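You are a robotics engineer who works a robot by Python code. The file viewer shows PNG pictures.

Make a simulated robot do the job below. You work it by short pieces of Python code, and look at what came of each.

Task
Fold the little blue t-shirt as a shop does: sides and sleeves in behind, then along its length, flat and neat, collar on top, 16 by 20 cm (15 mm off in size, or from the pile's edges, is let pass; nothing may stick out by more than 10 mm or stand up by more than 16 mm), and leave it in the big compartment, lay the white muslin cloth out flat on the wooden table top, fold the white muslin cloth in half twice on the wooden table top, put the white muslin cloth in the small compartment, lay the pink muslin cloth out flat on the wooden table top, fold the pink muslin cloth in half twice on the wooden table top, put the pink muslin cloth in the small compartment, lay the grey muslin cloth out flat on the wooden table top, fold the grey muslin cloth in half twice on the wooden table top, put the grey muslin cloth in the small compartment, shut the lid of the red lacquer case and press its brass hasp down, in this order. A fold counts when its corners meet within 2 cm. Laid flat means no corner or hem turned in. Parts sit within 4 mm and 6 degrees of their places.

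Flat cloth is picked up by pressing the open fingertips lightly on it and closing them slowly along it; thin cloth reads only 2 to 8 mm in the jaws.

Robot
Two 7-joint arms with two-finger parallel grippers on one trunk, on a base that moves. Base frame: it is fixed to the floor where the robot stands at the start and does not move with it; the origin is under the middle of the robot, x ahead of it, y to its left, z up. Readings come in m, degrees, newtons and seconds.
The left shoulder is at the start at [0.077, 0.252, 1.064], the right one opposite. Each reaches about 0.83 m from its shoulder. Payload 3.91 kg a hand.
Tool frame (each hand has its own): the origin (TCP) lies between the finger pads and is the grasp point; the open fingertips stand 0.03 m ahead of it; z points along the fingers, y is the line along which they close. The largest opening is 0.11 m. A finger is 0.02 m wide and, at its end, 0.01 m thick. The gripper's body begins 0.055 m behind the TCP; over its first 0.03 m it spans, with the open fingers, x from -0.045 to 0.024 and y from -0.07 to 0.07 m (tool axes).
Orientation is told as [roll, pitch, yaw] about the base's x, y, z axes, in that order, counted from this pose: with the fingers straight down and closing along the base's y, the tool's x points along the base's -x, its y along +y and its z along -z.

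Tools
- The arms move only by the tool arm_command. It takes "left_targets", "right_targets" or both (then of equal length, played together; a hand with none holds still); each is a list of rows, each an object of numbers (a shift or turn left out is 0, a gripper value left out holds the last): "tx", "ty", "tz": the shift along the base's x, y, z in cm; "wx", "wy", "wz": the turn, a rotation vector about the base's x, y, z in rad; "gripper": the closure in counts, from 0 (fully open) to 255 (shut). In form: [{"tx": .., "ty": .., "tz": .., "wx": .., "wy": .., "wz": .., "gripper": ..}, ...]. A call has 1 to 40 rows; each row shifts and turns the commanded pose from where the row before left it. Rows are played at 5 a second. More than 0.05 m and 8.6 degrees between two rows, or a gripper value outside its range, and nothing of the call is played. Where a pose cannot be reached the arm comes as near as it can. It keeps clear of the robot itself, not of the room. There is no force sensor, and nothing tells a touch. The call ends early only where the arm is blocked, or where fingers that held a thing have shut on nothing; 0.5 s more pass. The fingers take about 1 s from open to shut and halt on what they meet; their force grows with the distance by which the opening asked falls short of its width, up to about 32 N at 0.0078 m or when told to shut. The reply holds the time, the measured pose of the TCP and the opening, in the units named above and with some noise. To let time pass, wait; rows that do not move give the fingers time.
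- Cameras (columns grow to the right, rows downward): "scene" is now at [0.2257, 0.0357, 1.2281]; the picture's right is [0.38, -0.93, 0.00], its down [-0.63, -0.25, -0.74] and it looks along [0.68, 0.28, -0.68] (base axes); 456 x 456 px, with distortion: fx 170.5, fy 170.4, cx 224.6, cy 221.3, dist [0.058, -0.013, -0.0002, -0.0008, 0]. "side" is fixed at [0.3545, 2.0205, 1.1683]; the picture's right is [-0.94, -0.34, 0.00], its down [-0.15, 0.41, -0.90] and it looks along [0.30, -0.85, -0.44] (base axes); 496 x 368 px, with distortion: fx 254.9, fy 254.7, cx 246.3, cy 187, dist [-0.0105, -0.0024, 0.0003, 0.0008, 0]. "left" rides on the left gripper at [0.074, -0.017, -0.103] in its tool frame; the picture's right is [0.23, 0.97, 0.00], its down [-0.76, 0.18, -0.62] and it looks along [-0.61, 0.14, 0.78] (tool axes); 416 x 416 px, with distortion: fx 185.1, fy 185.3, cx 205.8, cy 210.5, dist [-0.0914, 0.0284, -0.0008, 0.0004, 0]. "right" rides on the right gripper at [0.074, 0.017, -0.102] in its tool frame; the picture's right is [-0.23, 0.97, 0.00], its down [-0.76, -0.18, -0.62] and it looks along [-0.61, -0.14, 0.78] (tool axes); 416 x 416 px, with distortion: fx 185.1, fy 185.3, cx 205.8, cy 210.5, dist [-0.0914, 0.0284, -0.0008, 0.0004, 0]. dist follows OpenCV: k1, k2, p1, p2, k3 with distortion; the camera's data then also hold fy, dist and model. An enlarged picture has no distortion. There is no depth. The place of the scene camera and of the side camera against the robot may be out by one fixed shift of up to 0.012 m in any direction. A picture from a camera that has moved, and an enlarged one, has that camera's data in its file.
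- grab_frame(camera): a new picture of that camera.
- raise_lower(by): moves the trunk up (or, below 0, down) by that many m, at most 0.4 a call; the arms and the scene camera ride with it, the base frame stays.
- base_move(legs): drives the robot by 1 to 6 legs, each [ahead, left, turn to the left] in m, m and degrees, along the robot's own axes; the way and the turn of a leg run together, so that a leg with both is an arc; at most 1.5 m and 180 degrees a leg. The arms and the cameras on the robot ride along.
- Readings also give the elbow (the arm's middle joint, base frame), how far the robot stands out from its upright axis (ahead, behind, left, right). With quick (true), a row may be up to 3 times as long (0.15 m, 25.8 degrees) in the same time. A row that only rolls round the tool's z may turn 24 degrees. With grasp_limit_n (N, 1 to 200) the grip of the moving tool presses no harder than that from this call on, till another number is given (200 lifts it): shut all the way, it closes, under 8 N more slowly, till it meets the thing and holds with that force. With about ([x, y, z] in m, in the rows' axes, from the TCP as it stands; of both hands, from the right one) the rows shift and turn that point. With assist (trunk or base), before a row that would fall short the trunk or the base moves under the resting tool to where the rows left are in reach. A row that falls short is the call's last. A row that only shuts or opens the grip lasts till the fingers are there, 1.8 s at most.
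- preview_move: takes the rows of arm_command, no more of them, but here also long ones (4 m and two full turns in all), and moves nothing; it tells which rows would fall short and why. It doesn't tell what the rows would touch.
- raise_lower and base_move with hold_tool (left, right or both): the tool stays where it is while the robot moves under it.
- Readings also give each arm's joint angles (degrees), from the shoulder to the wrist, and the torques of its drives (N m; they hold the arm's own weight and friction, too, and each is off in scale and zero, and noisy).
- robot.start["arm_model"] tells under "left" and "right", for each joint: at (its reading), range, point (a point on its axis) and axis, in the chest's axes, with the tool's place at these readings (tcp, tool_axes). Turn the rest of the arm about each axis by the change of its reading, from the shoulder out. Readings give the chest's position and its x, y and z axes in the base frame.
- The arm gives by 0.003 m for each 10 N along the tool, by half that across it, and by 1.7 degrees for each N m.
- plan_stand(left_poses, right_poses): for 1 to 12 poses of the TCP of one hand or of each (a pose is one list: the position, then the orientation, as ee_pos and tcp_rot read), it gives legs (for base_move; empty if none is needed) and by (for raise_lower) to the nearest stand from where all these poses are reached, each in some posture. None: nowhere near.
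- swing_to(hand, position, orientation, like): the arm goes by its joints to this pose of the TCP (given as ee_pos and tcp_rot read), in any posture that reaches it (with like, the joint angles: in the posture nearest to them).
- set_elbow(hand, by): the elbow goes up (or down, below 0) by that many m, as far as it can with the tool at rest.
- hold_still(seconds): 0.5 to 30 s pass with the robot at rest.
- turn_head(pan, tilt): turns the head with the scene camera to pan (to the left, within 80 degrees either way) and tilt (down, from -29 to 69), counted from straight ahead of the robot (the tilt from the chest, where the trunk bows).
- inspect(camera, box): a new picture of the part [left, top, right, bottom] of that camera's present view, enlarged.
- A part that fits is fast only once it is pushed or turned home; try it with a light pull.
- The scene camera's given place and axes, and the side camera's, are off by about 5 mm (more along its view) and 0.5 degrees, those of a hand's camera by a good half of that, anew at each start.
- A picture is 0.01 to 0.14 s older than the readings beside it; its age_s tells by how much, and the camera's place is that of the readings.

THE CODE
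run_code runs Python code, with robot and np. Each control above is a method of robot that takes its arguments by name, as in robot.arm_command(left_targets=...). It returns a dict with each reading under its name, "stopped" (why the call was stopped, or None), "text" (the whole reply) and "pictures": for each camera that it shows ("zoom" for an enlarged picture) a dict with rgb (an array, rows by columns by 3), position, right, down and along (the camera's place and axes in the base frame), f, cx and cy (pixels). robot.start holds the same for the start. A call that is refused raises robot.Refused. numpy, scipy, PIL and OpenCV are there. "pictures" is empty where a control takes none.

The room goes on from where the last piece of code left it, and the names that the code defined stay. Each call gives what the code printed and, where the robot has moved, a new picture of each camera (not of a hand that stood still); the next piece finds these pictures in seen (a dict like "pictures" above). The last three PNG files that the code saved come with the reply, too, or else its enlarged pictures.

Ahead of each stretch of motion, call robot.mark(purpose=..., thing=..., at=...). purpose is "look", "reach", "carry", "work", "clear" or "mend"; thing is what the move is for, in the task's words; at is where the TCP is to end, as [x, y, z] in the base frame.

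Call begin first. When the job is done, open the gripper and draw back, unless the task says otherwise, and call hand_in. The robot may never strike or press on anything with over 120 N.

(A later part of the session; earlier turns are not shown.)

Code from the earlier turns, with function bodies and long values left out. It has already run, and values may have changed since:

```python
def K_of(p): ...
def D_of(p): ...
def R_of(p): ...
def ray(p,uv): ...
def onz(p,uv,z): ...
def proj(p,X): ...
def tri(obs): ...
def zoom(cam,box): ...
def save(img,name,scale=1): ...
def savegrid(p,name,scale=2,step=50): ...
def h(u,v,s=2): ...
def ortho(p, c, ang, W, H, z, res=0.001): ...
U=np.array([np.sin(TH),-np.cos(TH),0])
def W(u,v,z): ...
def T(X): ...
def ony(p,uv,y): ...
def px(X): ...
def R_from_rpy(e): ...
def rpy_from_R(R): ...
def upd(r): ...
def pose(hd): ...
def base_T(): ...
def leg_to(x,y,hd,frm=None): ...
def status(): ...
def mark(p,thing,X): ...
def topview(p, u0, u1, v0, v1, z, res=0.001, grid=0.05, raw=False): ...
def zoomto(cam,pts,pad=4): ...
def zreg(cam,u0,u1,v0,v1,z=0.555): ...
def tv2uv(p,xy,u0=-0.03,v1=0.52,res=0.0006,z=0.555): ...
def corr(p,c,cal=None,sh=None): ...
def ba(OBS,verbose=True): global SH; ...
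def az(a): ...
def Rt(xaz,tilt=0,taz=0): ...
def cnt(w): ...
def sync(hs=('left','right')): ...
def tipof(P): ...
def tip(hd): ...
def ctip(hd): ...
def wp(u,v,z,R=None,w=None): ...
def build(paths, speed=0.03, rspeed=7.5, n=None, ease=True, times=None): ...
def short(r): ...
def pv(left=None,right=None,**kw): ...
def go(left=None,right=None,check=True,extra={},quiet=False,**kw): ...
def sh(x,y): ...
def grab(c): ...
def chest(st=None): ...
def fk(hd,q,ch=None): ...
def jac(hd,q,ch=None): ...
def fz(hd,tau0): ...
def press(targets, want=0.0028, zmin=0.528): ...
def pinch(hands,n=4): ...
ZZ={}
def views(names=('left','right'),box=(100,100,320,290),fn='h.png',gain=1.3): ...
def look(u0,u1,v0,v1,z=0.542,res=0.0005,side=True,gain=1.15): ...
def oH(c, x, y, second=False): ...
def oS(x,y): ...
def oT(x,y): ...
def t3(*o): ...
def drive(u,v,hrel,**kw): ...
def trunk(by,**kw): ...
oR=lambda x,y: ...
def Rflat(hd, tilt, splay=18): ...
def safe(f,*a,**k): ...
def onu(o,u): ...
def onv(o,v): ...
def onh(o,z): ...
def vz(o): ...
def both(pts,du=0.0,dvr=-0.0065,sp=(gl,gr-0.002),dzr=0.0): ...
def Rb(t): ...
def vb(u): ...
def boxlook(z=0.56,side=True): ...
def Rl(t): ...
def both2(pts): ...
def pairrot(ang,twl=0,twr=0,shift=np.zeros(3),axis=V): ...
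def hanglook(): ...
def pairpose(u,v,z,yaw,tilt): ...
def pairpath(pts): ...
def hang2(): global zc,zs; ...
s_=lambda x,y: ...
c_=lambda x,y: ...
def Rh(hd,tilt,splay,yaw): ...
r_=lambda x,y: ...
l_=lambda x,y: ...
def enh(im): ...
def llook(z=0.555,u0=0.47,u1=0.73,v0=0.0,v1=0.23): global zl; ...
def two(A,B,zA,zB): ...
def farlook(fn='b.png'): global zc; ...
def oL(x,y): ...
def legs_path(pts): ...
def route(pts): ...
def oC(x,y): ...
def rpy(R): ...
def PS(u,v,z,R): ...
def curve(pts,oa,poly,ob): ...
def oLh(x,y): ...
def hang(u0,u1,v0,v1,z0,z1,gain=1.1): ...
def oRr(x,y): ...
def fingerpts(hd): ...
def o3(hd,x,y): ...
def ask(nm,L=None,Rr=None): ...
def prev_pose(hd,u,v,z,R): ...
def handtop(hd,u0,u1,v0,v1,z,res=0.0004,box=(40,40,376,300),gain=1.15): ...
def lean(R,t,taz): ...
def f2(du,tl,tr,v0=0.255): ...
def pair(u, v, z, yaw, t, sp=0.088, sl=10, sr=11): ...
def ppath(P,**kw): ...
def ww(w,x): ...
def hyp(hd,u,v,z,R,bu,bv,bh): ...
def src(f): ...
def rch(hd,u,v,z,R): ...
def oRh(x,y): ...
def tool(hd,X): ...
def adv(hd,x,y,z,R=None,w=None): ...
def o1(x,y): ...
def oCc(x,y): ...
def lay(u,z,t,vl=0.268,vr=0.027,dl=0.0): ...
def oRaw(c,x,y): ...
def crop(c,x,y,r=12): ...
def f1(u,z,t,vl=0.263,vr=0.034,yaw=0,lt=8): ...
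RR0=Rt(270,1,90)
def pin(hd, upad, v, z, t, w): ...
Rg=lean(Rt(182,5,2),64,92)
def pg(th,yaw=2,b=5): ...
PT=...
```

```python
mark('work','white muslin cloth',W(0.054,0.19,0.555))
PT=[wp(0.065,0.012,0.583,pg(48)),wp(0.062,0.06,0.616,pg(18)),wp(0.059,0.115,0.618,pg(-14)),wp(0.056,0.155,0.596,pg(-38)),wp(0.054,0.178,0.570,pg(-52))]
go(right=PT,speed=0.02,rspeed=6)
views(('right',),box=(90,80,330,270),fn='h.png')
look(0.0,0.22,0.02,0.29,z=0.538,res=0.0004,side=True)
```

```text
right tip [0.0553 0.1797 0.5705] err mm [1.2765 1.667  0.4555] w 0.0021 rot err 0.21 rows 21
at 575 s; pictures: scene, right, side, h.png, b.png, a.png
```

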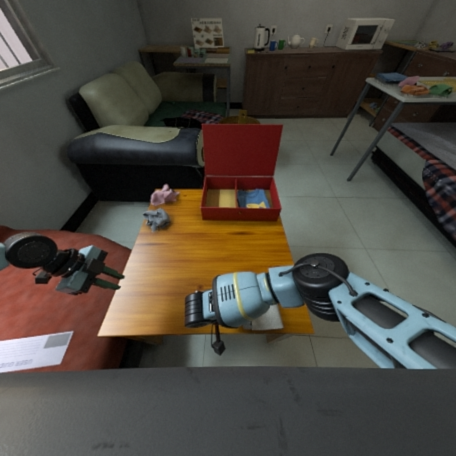

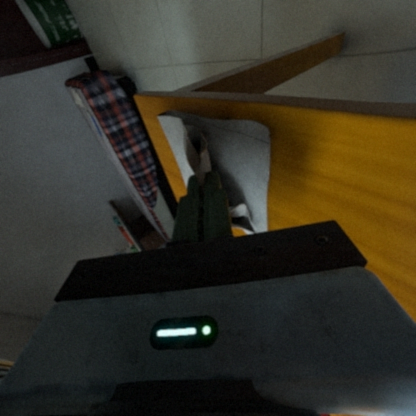

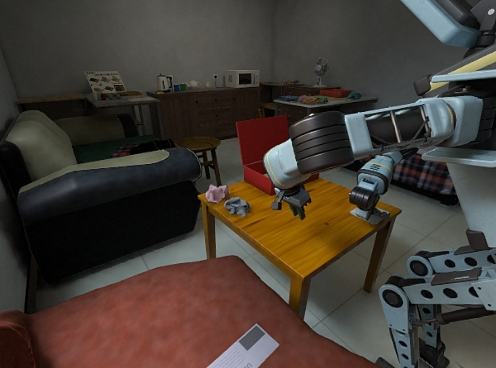

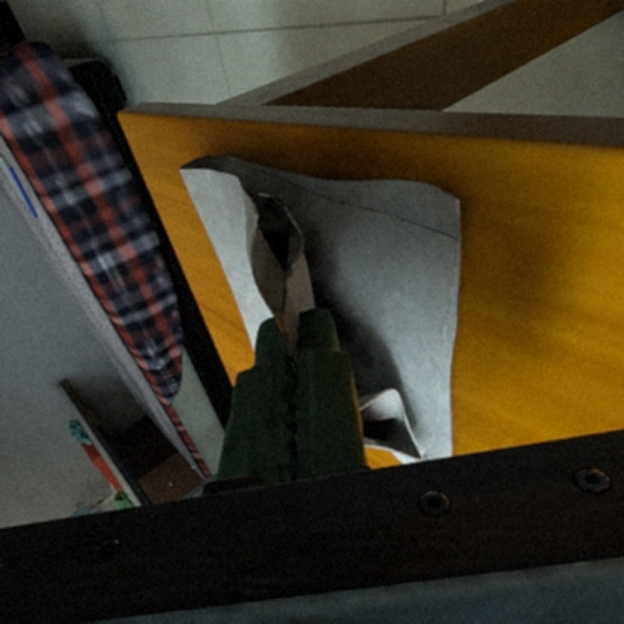

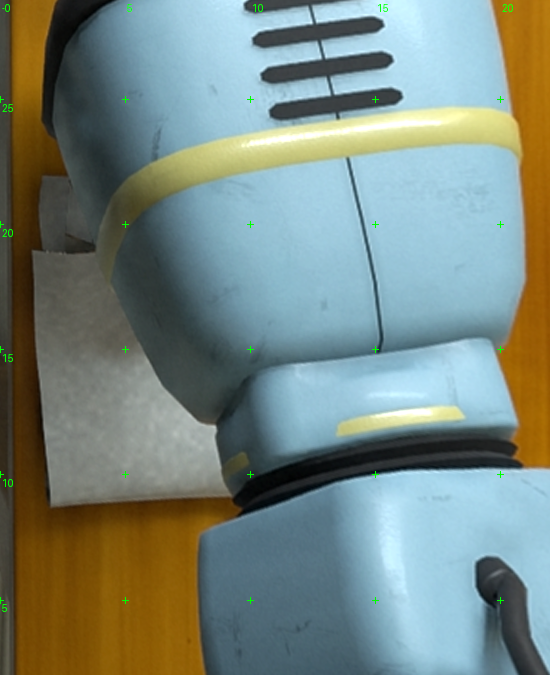

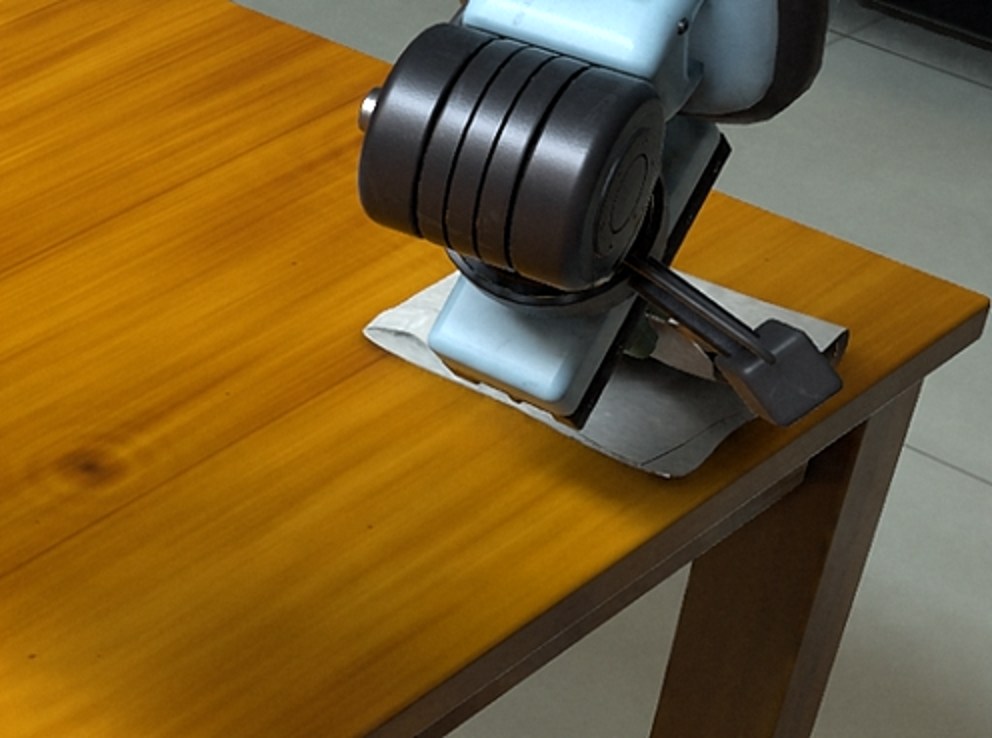

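```python
z=zoom('right',(150,100,290,200)); ZZ['right']=corr(z,'right'); save(np.clip(z['rgb']*2.6,0,255),'h.png',2)
ZZ['scene']=corr(zoomto('scene',[W(u,v,z) for u in(0.0,0.06) for v in(0.16,0.24) for z in(0.535,0.59)]),'scene'); save(np.clip(ZZ['scene']['rgb']*1.8,0,255),'b.png',2)
print(T(np.array(ZZ['scene']['position'])))
```

```text
[-0.0768  0.2783  1.2017]
at 575 s; pictures: h.png, b.png
```

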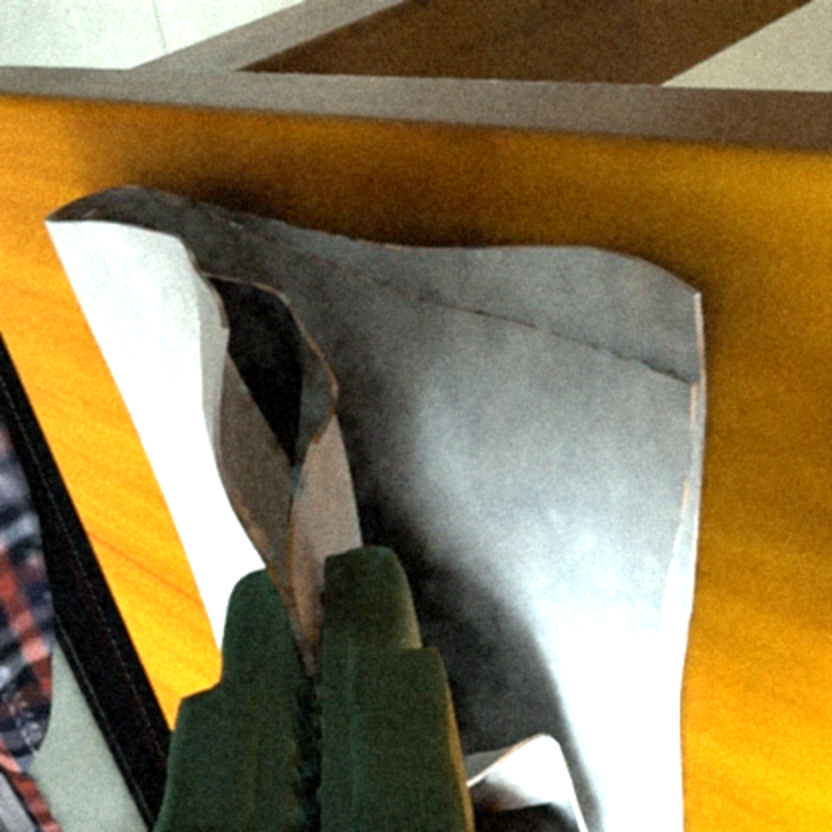

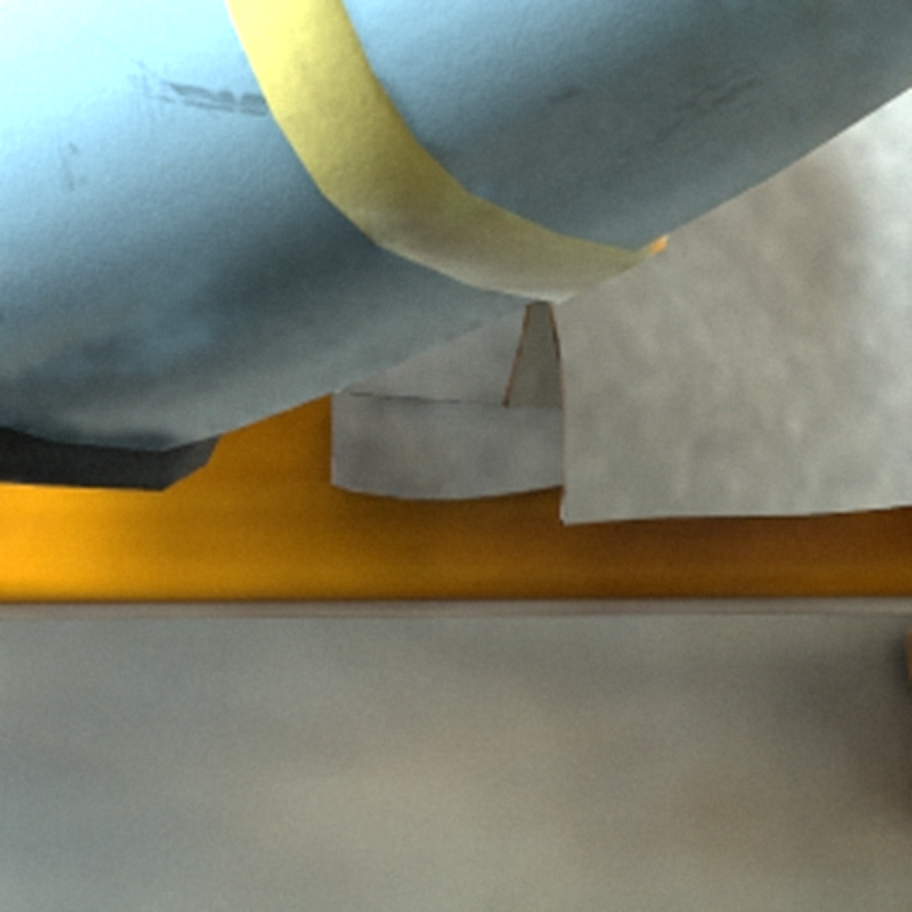

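```python
print('L1',t3(oC(332,485),oRh(698,293)),onh(oC(332,485),0.536),onh(oRh(698,293),0.536))
print('L2',t3(oC(345,393),oRh(695,383)))
for q in [(338,390),(290,297),(320,435)]: print('L3',q,t3(oC(505,405),oRh(*q)))
for q in [(218,440),(228,330),(203,273),(180,237)]: print('L4',q,t3(oC(564,522),oRh(*q)))
```

```text
L1 (array([0.0166, 0.2198, 0.5394]), array([0.1, 0.1])) [0.0171 0.2195 0.536 ] [0.0183 0.2173 0.536 ]
L2 (array([0.0279, 0.2175, 0.5365]), array([0.5, 0.5]))
L3 (338, 390) (array([0.0187, 0.1998, 0.5725]), array([2., 2.]))
L3 (290, 297) (array([0.0135, 0.1986, 0.5747]), array([7.1, 7.1]))
L3 (320, 435) (array([0.0195, 0.2011, 0.5773]), array([0.3, 0.3]))
L4 (218, 440) (array([0.01  , 0.1987, 0.5887]), array([4.6, 4.6]))
L4 (228, 330) (array([0.0069, 0.1958, 0.5818]), array([0.1, 0.1]))
L4 (203, 273) (array([0.0042, 0.195 , 0.5821]), array([2.7, 2.7]))
L4 (180, 237) (array([0.0023, 0.1949, 0.5833]), array([4.4, 4.4]))
at 575 s; pictures: none, as the robot has not moved
```

```python
go(right=[wp(0.063,0.1915,0.554,pg(-54))],speed=0.01)
z=zoom('right',(150,100,290,200)); ZZ['right']=corr(z,'right'); save(np.clip(z['rgb']*2.6,0,255),'h.png',2)
ZZ['scene']=corr(zoomto('scene',[W(u,v,z) for u in(0.0,0.06) for v in(0.16,0.24) for z in(0.535,0.59)]),'scene'); save(np.clip(ZZ['scene']['rgb']*1.8,0,255),'b.png',2)
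```

```text
right tip [0.064  0.1923 0.5548] err mm [1.0252 0.7544 0.7875] w 0.0021 rot err 0.23 rows 4
at 576 s; pictures: scene, right, side, h.png, b.png
```

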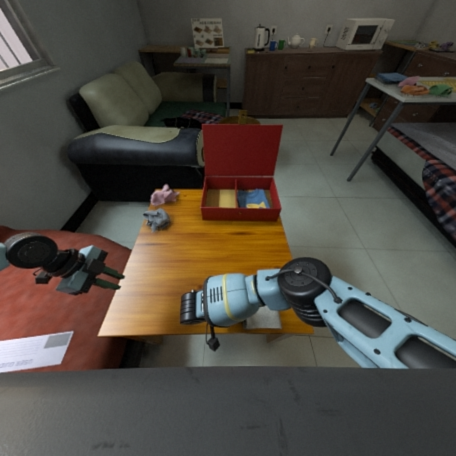

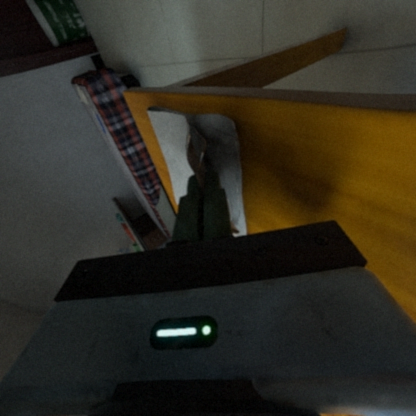

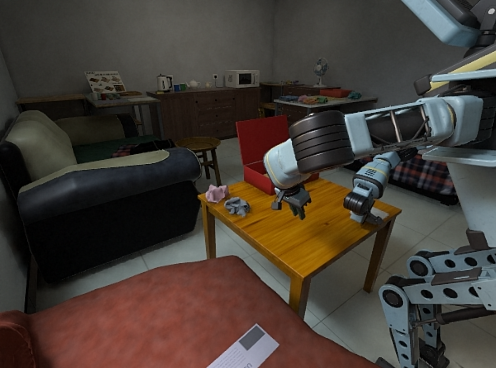

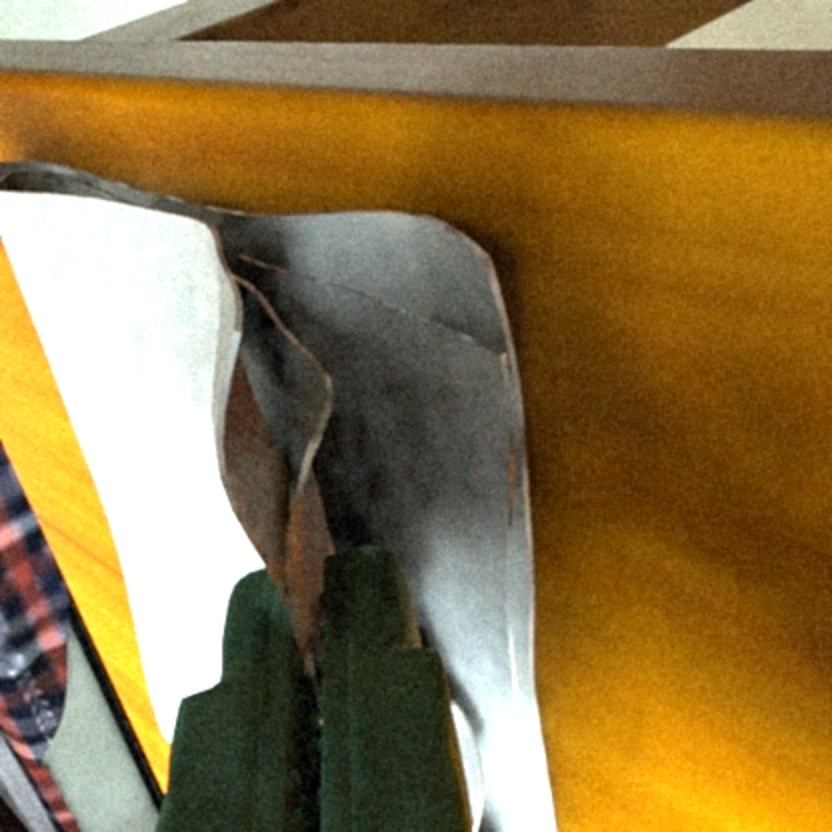

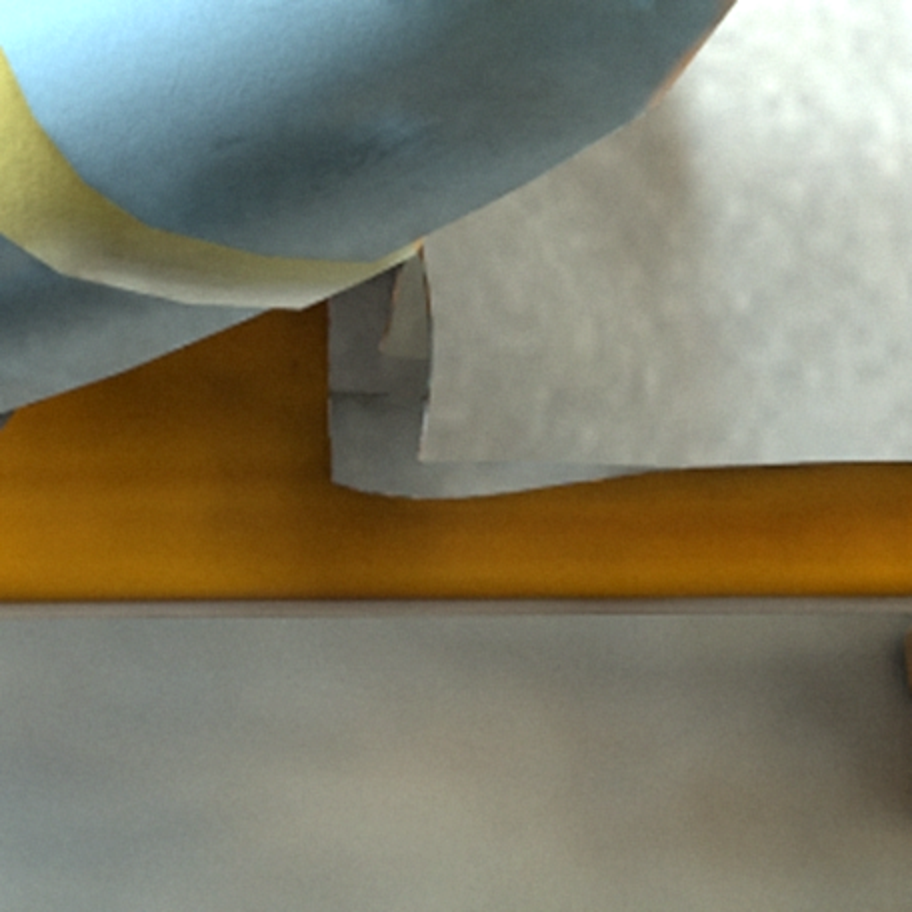

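```python
mark('clear','white muslin cloth',W(0.08,0.16,0.62))
go(right=[wp(0.063,0.1915,0.556,pg(-54),0.014),wp(0.063,0.224,0.572,pg(-52),0.018),wp(0.07,0.215,0.605,pg(-35),0.03),wp(0.085,0.15,0.62,pg(-5),0.03)],times=[2.5,3,3,4])
z=zoom('right',(90,60,330,260)); ZZ['right']=corr(z,'right'); save(np.clip(z['rgb']*1.6,0,255),'h.png',2)
look(0.0,0.18,0.06,0.26,z=0.54,res=0.0003,side=True)
```

```text
right tip [0.0856 0.1517 0.6207] err mm [0.5776 1.704  0.7327] w 0.0286 rot err 0.45 rows 14
at 579 s; pictures: scene, right, side, h.png, b.png, a.png
```

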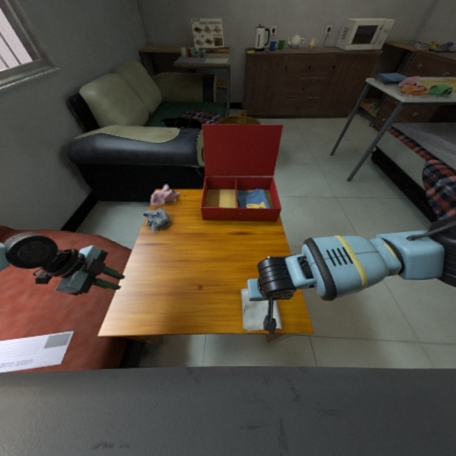

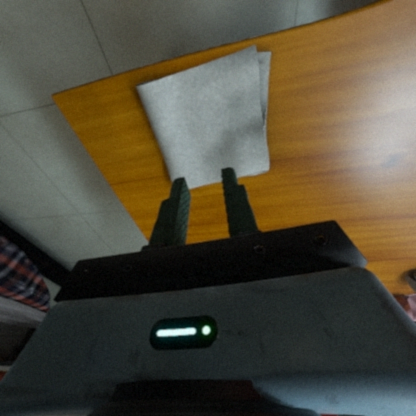

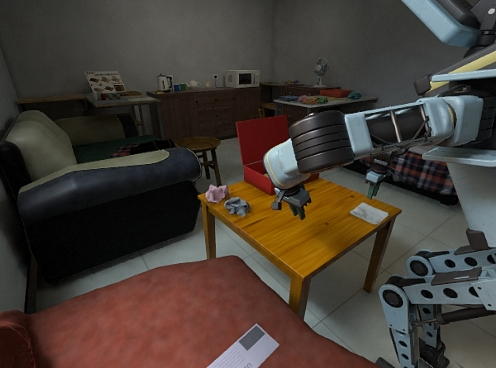

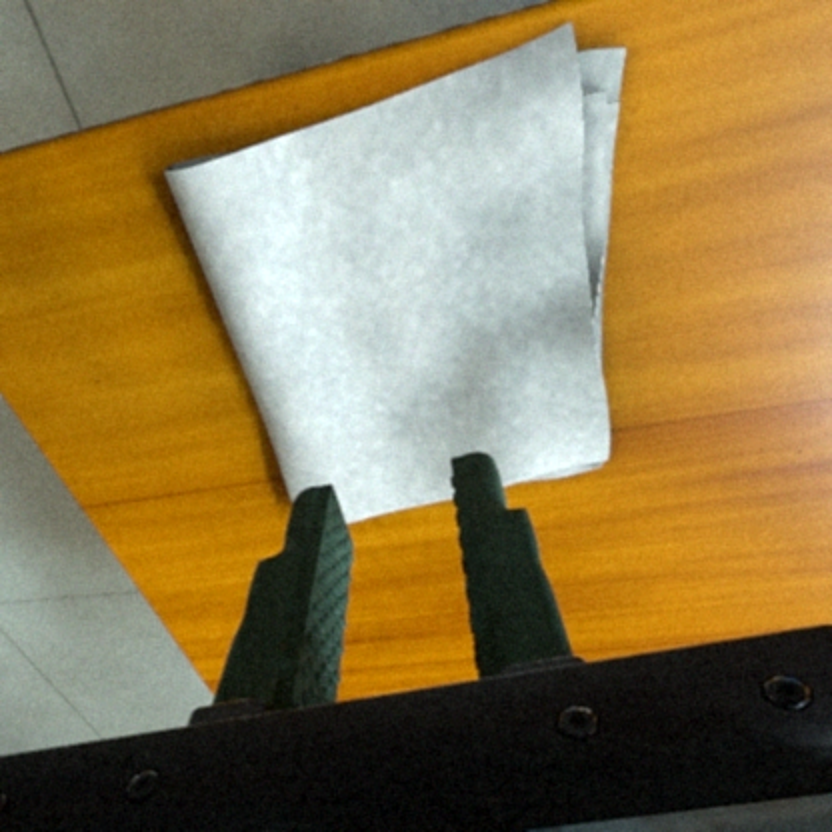

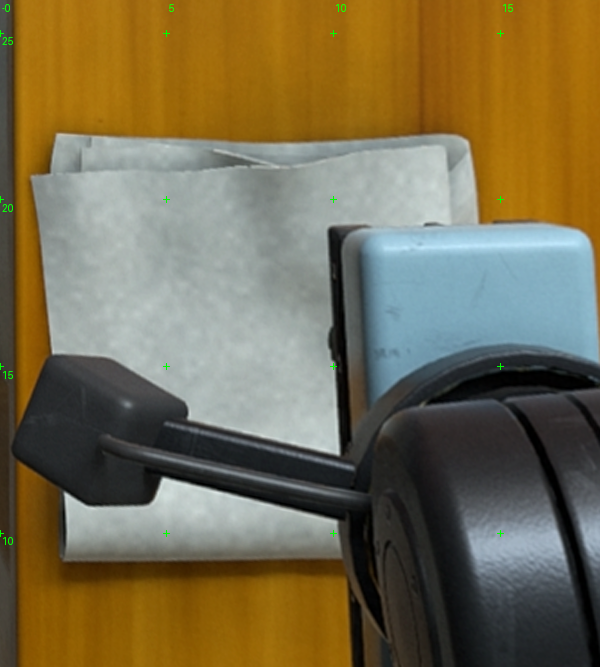

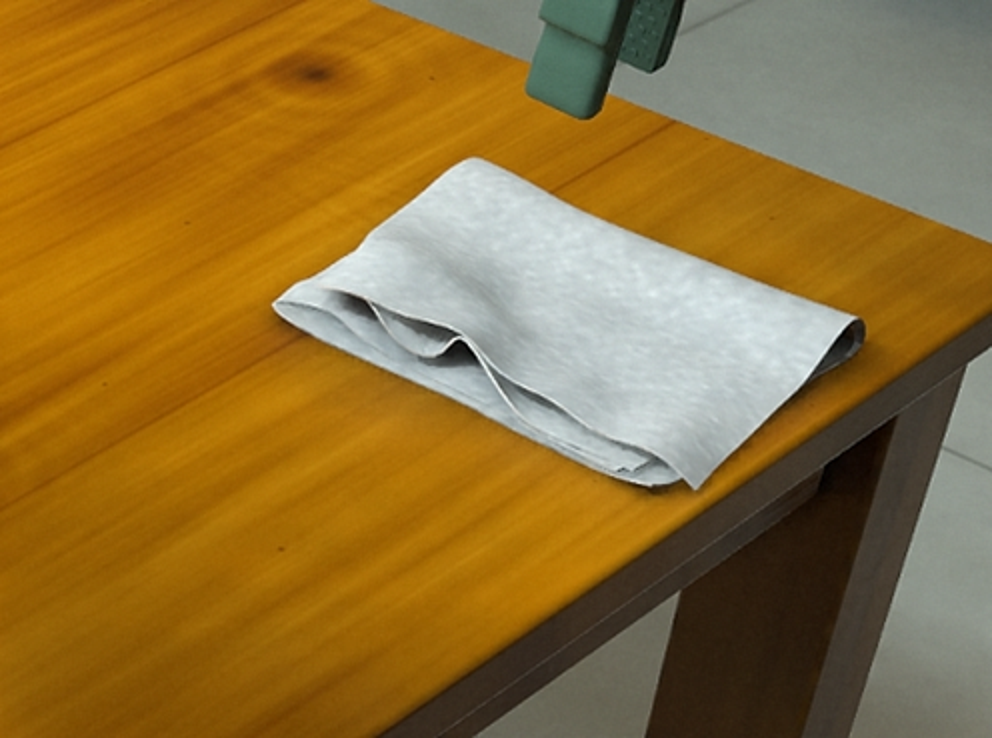

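```python
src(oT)
import itertools
def spread(P):
    for (a,x),(b,y) in itertools.combinations(P.items(),2): print(a,b,round(np.linalg.norm(x-y)*1000,1),end=' | ')
    print()
P={}
for nm,t_,s_,r_ in [('L1',(57,133),(651,487),(627,48)),('L2',(93,139),(617,472),(620,102)),('L3',(84,148),(634,471),(607,93)),('L4',(31,174),(696,490),(570,22))]:
    X,e=t3(oT(*t_),oS(*s_)); X2,e2=t3(oT(*t_),oRh(*r_)); print(nm,X.round(4),e,X2.round(4),e2); P[nm]=X
spread(P)
```

```text
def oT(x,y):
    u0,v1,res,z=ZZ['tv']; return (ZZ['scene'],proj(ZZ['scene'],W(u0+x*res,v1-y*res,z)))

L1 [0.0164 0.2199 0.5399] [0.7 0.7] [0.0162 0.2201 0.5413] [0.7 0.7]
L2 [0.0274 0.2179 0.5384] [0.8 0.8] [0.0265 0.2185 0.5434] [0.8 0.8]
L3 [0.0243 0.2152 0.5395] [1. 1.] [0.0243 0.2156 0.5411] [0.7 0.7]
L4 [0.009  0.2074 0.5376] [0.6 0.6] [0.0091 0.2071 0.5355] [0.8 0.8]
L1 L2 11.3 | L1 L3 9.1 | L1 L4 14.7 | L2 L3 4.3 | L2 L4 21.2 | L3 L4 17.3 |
at 579 s; pictures: none, as the robot has not moved
```

```python
mark('work','white muslin cloth',W(0.02,0.205,0.54))
Rq=Rt(180,18,0)
go(right=[wp(0.035,0.185,0.585,Rt(180,12,0),0.005),wp(0.017,0.195,0.552,Rq,0.0)],speed=0.022)
z=zoom('right',(150,120,270,220)); ZZ['right']=corr(z,'right'); save(np.clip(z['rgb']*1.8,0,255),'h.png',2)
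print((proj(ZZ['right'],fingerpts('right'))*2).round(),T(fingerpts('right')).round(4))
hang(0.0,0.06,0.16,0.24,0.535,0.57)
```

```text
right tip [0.0176 0.1966 0.5528] err mm [0.5661 1.6335 0.8008] w 0.0 rot err 0.36 rows 7
[[348. 420.]
 [266. 438.]
 [387. 561.]
 [348. 420.]
 [432. 403.]
 [387. 561.]] [[0.0081 0.1966 0.5497]
 [0.0081 0.1866 0.5497]
 [0.0271 0.1967 0.5559]
 [0.0081 0.1966 0.5497]
 [0.008  0.2066 0.5497]
 [0.0271 0.1967 0.5559]]
at 581 s; pictures: scene, right, side, h.png, b.png, a.png
```

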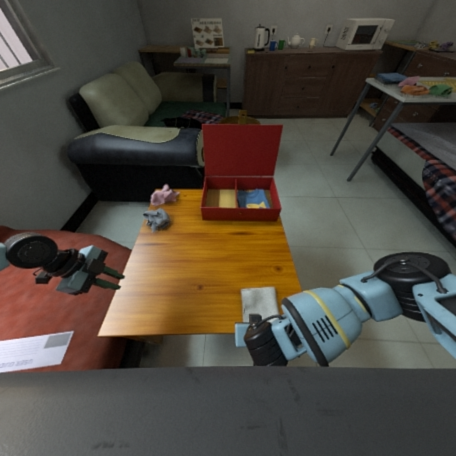

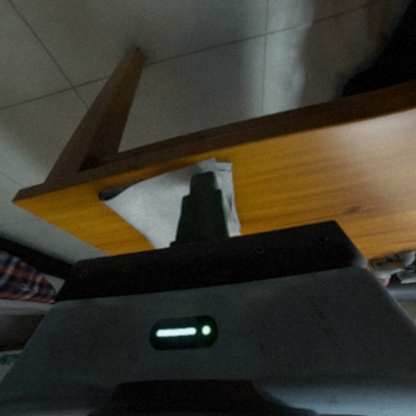

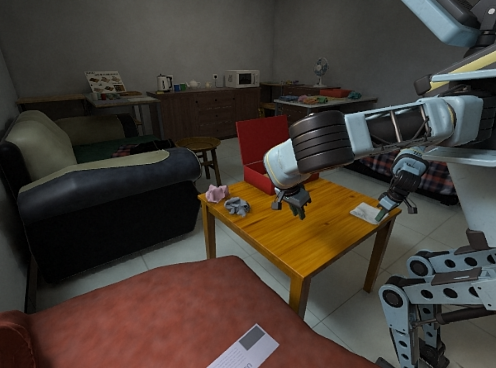

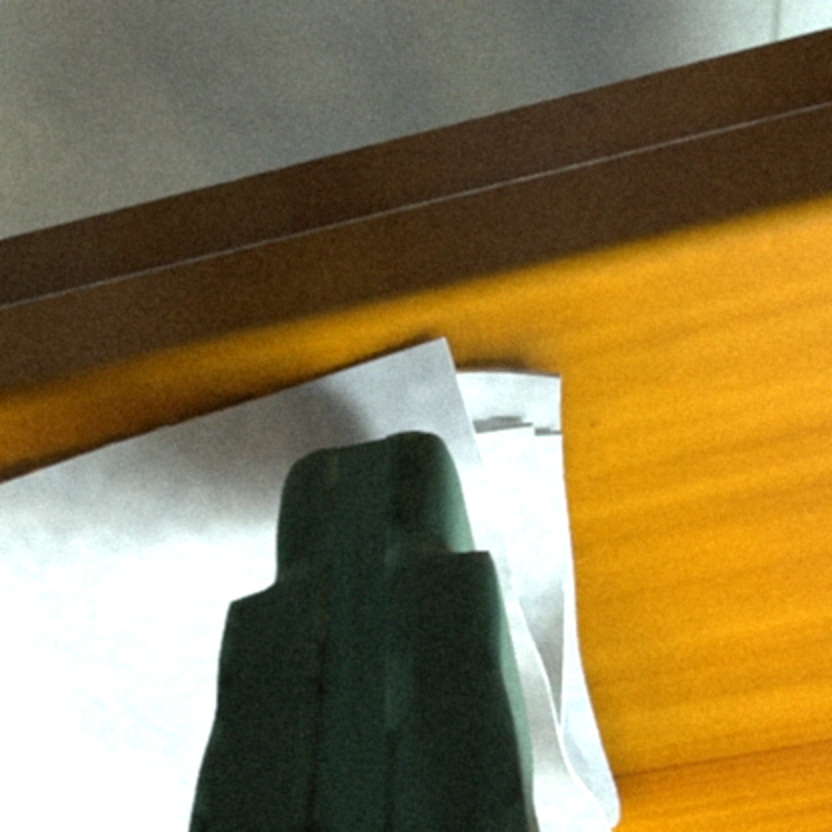

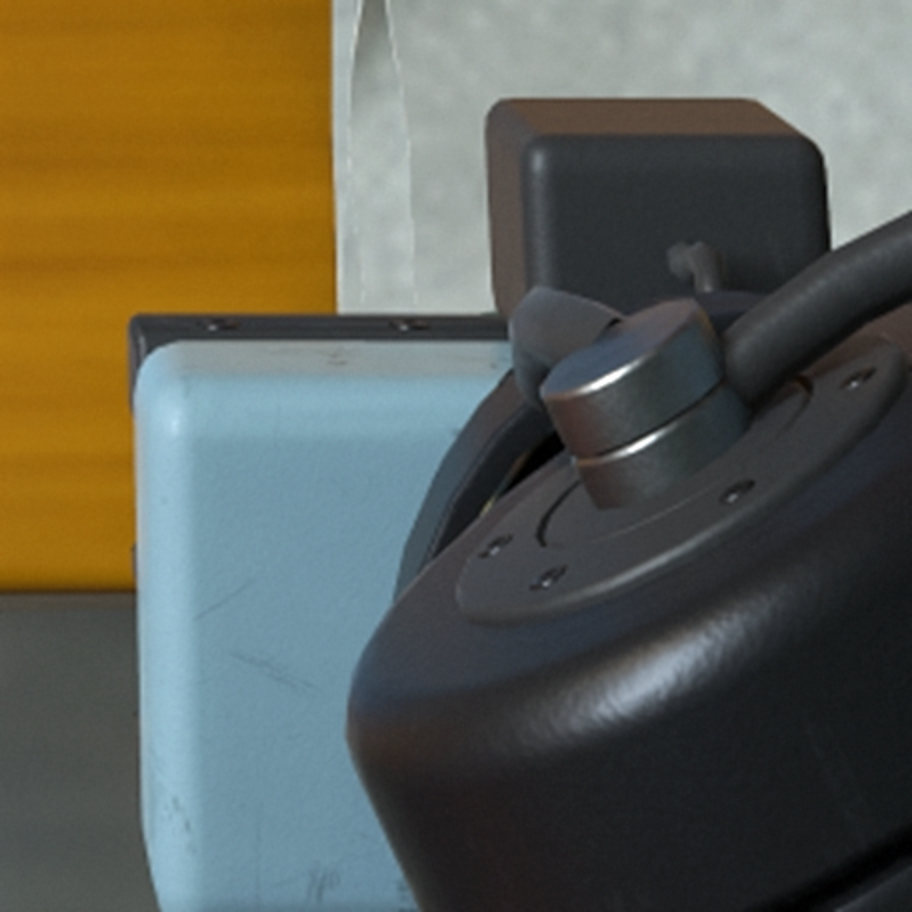

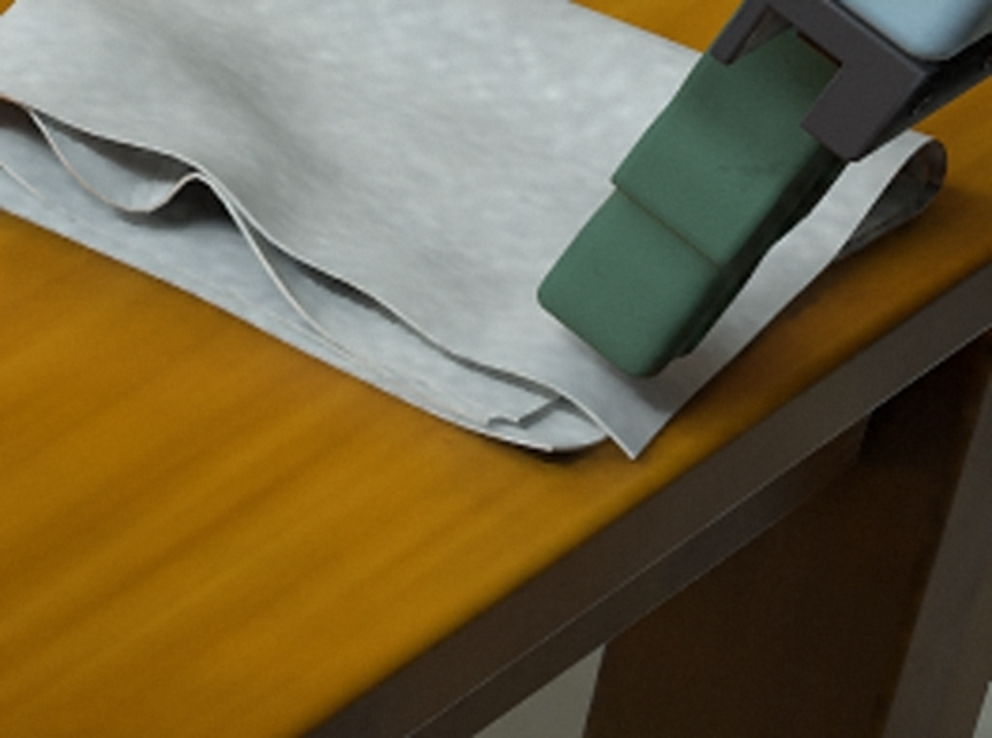

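```python
print('finger',t3(oS(642,377),oRh(432,433)))
print('L4',t3(oS(634,459),oRh(444,338)))
print('L1',t3(oS(550,450),oRh(560,376)))
print('L1 hem at L4 edge',t3(oS(608,438),oRh(457,372)))
```

```text
finger (array([0.0111, 0.2059, 0.551 ]), array([0.2, 0.2]))
L4 (array([0.008 , 0.2091, 0.5387]), array([0.3, 0.3]))
L1 (array([0.0152, 0.2221, 0.5418]), array([0.2, 0.2]))
L1 hem at L4 edge (array([0.0121, 0.2098, 0.5406]), array([0.2, 0.2]))
at 581 s; pictures: none, as the robot has not moved
```

```python
Rq=Rt(180,28,0)
go(right=[wp(0.0167,0.193,0.547,Rq),wp(0.0167,0.193,0.5382,Rq)],speed=0.008)
go(right=[wp(0.0205,0.2045,0.5382,Rq)],n=4)
z=zoom('right',(150,120,270,220)); save(np.clip(z['rgb']*1.8,0,255),'c.png',2)
go(right=[wp(0.019,0.2045,0.553,Rq),wp(0.05,0.17,0.60,Rt(185,10,0),0.03)],speed=0.018)
z=zoom('right',(130,80,290,220)); ZZ['right']=corr(z,'right'); save(np.clip(z['rgb']*1.5,0,255),'h.png',2)
ZZ['side']=corr(zoomto('side',[W(u,v,z) for u in(0.0,0.06) for v in(0.16,0.24) for z in(0.535,0.56)]),'side'); save(np.clip(ZZ['side']['rgb']*1.3,0,255),'a.png',2)
```

```text
right tip [0.018  0.1948 0.5443] err mm [1.2545 1.8229 6.1112] w 0.0 rot err 0.88 rows 4
right tip [0.0214 0.2056 0.5443] err mm [0.9088 1.1419 6.0605] w 0.0 rot err 0.63 rows 4
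right tip [0.0512 0.1718 0.6005] err mm [1.1706 1.7686 0.4504] w 0.0299 rot err 0.14 rows 6
at 585 s; pictures: scene, right, side, c.png, h.png, a.png
```

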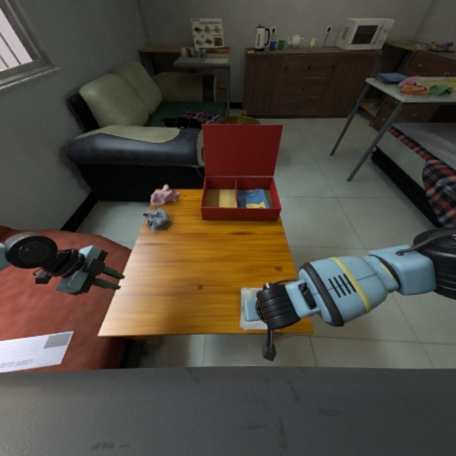

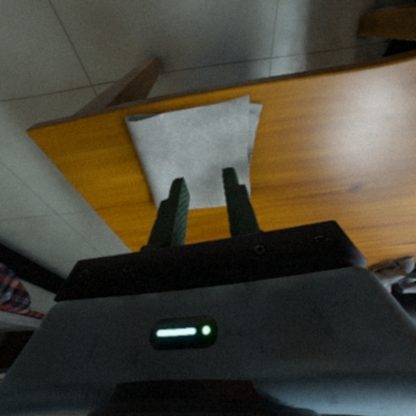

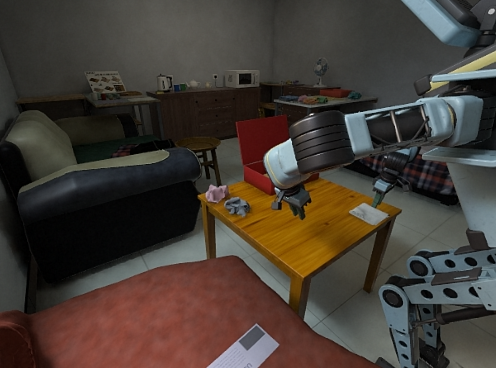

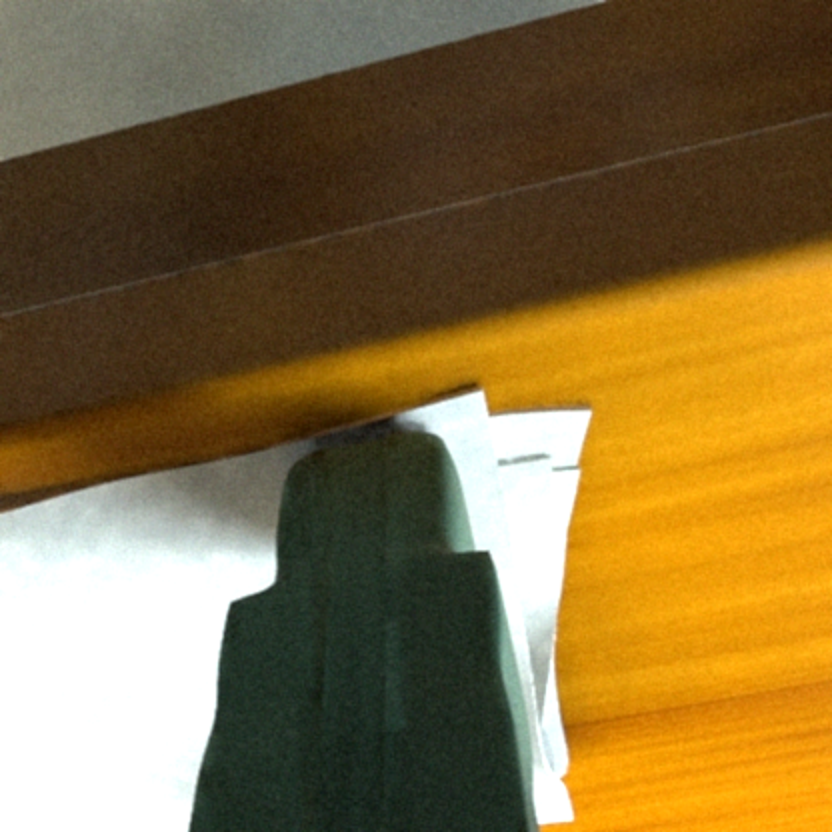

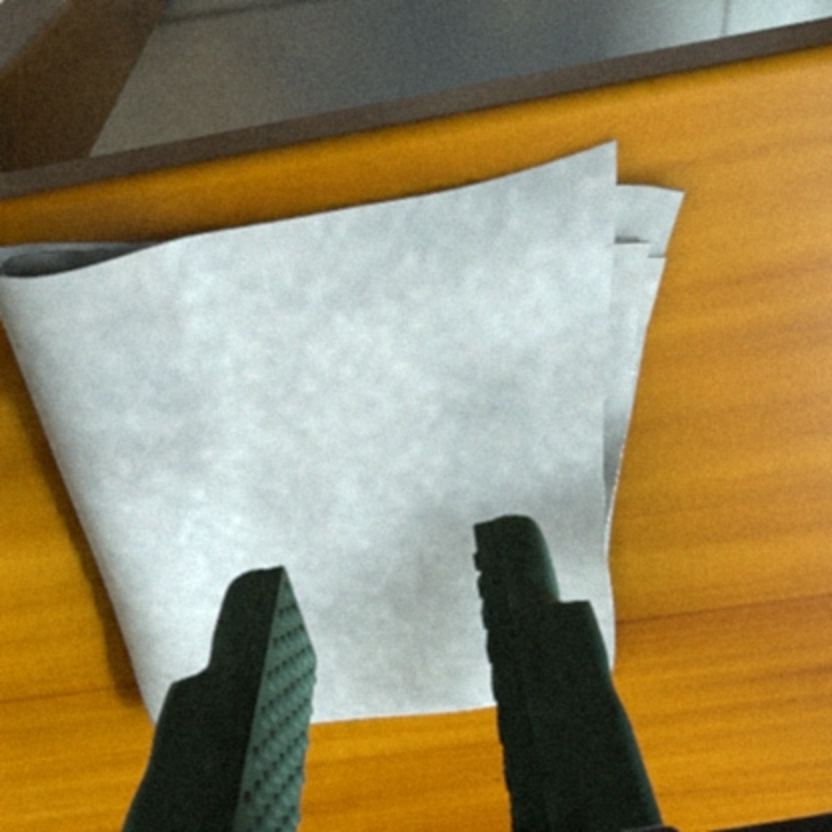

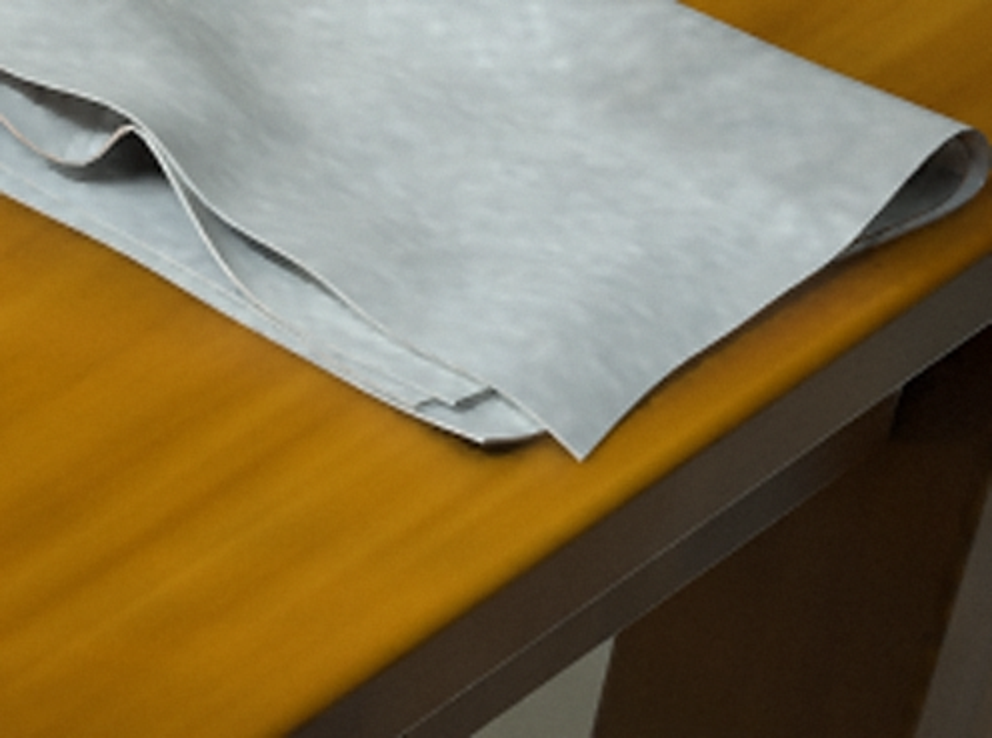

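```python
P={}
for nm,s_,r_ in [('L1',(484,443),(684,192)),('L2',(415,412),(665,257)),('L3',(455,404),(648,242)),('L4',(582,460),(616,141))]:
    X,e=t3(oS(*s_),oRh(*r_)); print(nm,X.round(4),e); P[nm]=X
spread(P)
save(handtop('right',0.0,0.17,0.08,0.25,0.54,res=0.00025,box=(110,80,290,230),gain=1.3),'b.png')
```

```text
L1 [0.0198 0.2323 0.5406] [0. 0.]
L2 [0.0312 0.2302 0.539 ] [0.2 0.2]
L3 [0.0274 0.2264 0.5407] [0. 0.]
L4 [0.0109 0.2204 0.5375] [0. 0.]
L1 L2 11.7 | L1 L3 9.6 | L1 L4 15.2 | L2 L3 5.6 | L2 L4 22.6 | L3 L4 17.9 |
at 585 s; pictures: b.png
```

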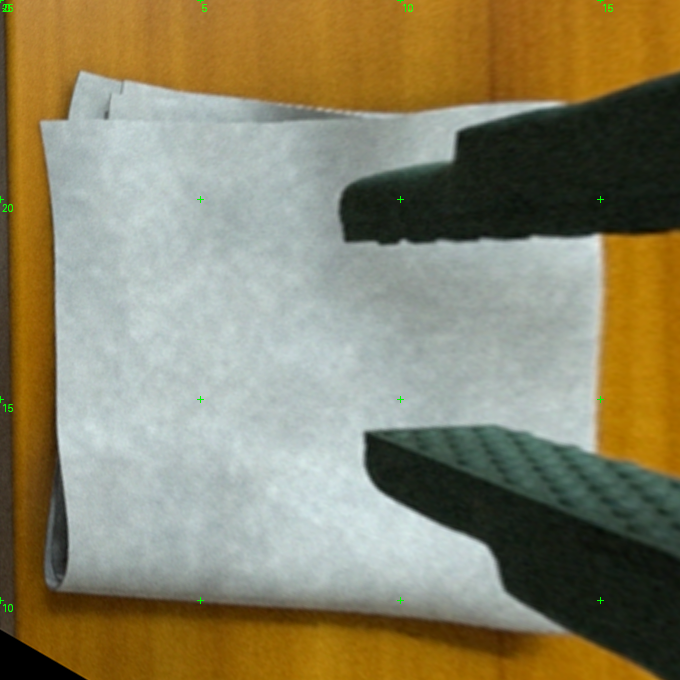

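```python
def pinL(pu,pv_,z,psi,w,t=0.0,lt=28):
    # near finger's contact point (outer-side edge, middle of its thickness) at (pu,pv_,z)
    R=lean(Rt(90+psi,lt,270+psi),t,psi)
    y=R[:,1]*np.sign(R[:,1]@U)
    return (W(pu,pv_,z)+y*(w/2+0.004)-R[:,0]*0.009,R,w)
mark('reach','white muslin cloth',W(0.047,0.216,0.546))
go(left=[wp(0.09,0.42,0.64,Rt(82,26,262)),pinL(0.04,0.26,0.58,-16,0.022),pinL(0.036,0.231,0.556,-16,0.022)],right=[wp(0.09,0.08,0.64,Rt(210,5,0)),wp(0.13,0.02,0.665,Rt(240)),wp(0.15,0.0,0.67,Rt(255))],speed=0.035)
z=zoom('left',(140,110,280,230)); ZZ['left']=corr(z,'left'); save(np.clip(z['rgb']*1.2,0,255),'h.png',2)
print((proj(ZZ['left'],fingerpts('left'))*2).round(),T(fingerpts('left')).round(4))
hang(0.0,0.09,0.17,0.26,0.535,0.57)
```

```text
left tip [0.0486 0.2199 0.5599] err mm [ 0.3419  0.6594 -0.2889] w 0.02 rot err 0.29 rows 15
right tip [0.1518 0.0016 0.6706] err mm [1.8458 1.5955 0.6002] w 0.0299 rot err 0.3 rows 15
[[369. 422.]
 [296. 406.]
 [339. 544.]
 [511. 453.]
 [579. 468.]
 [471. 571.]] [[0.0413 0.2311 0.5553]
 [0.0317 0.2338 0.5553]
 [0.0366 0.2141 0.5647]
 [0.0606 0.2257 0.5552]
 [0.0702 0.2229 0.5552]
 [0.0558 0.2087 0.5646]]
at 588 s; pictures: scene, right, left, side, h.png, b.png, a.png
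```

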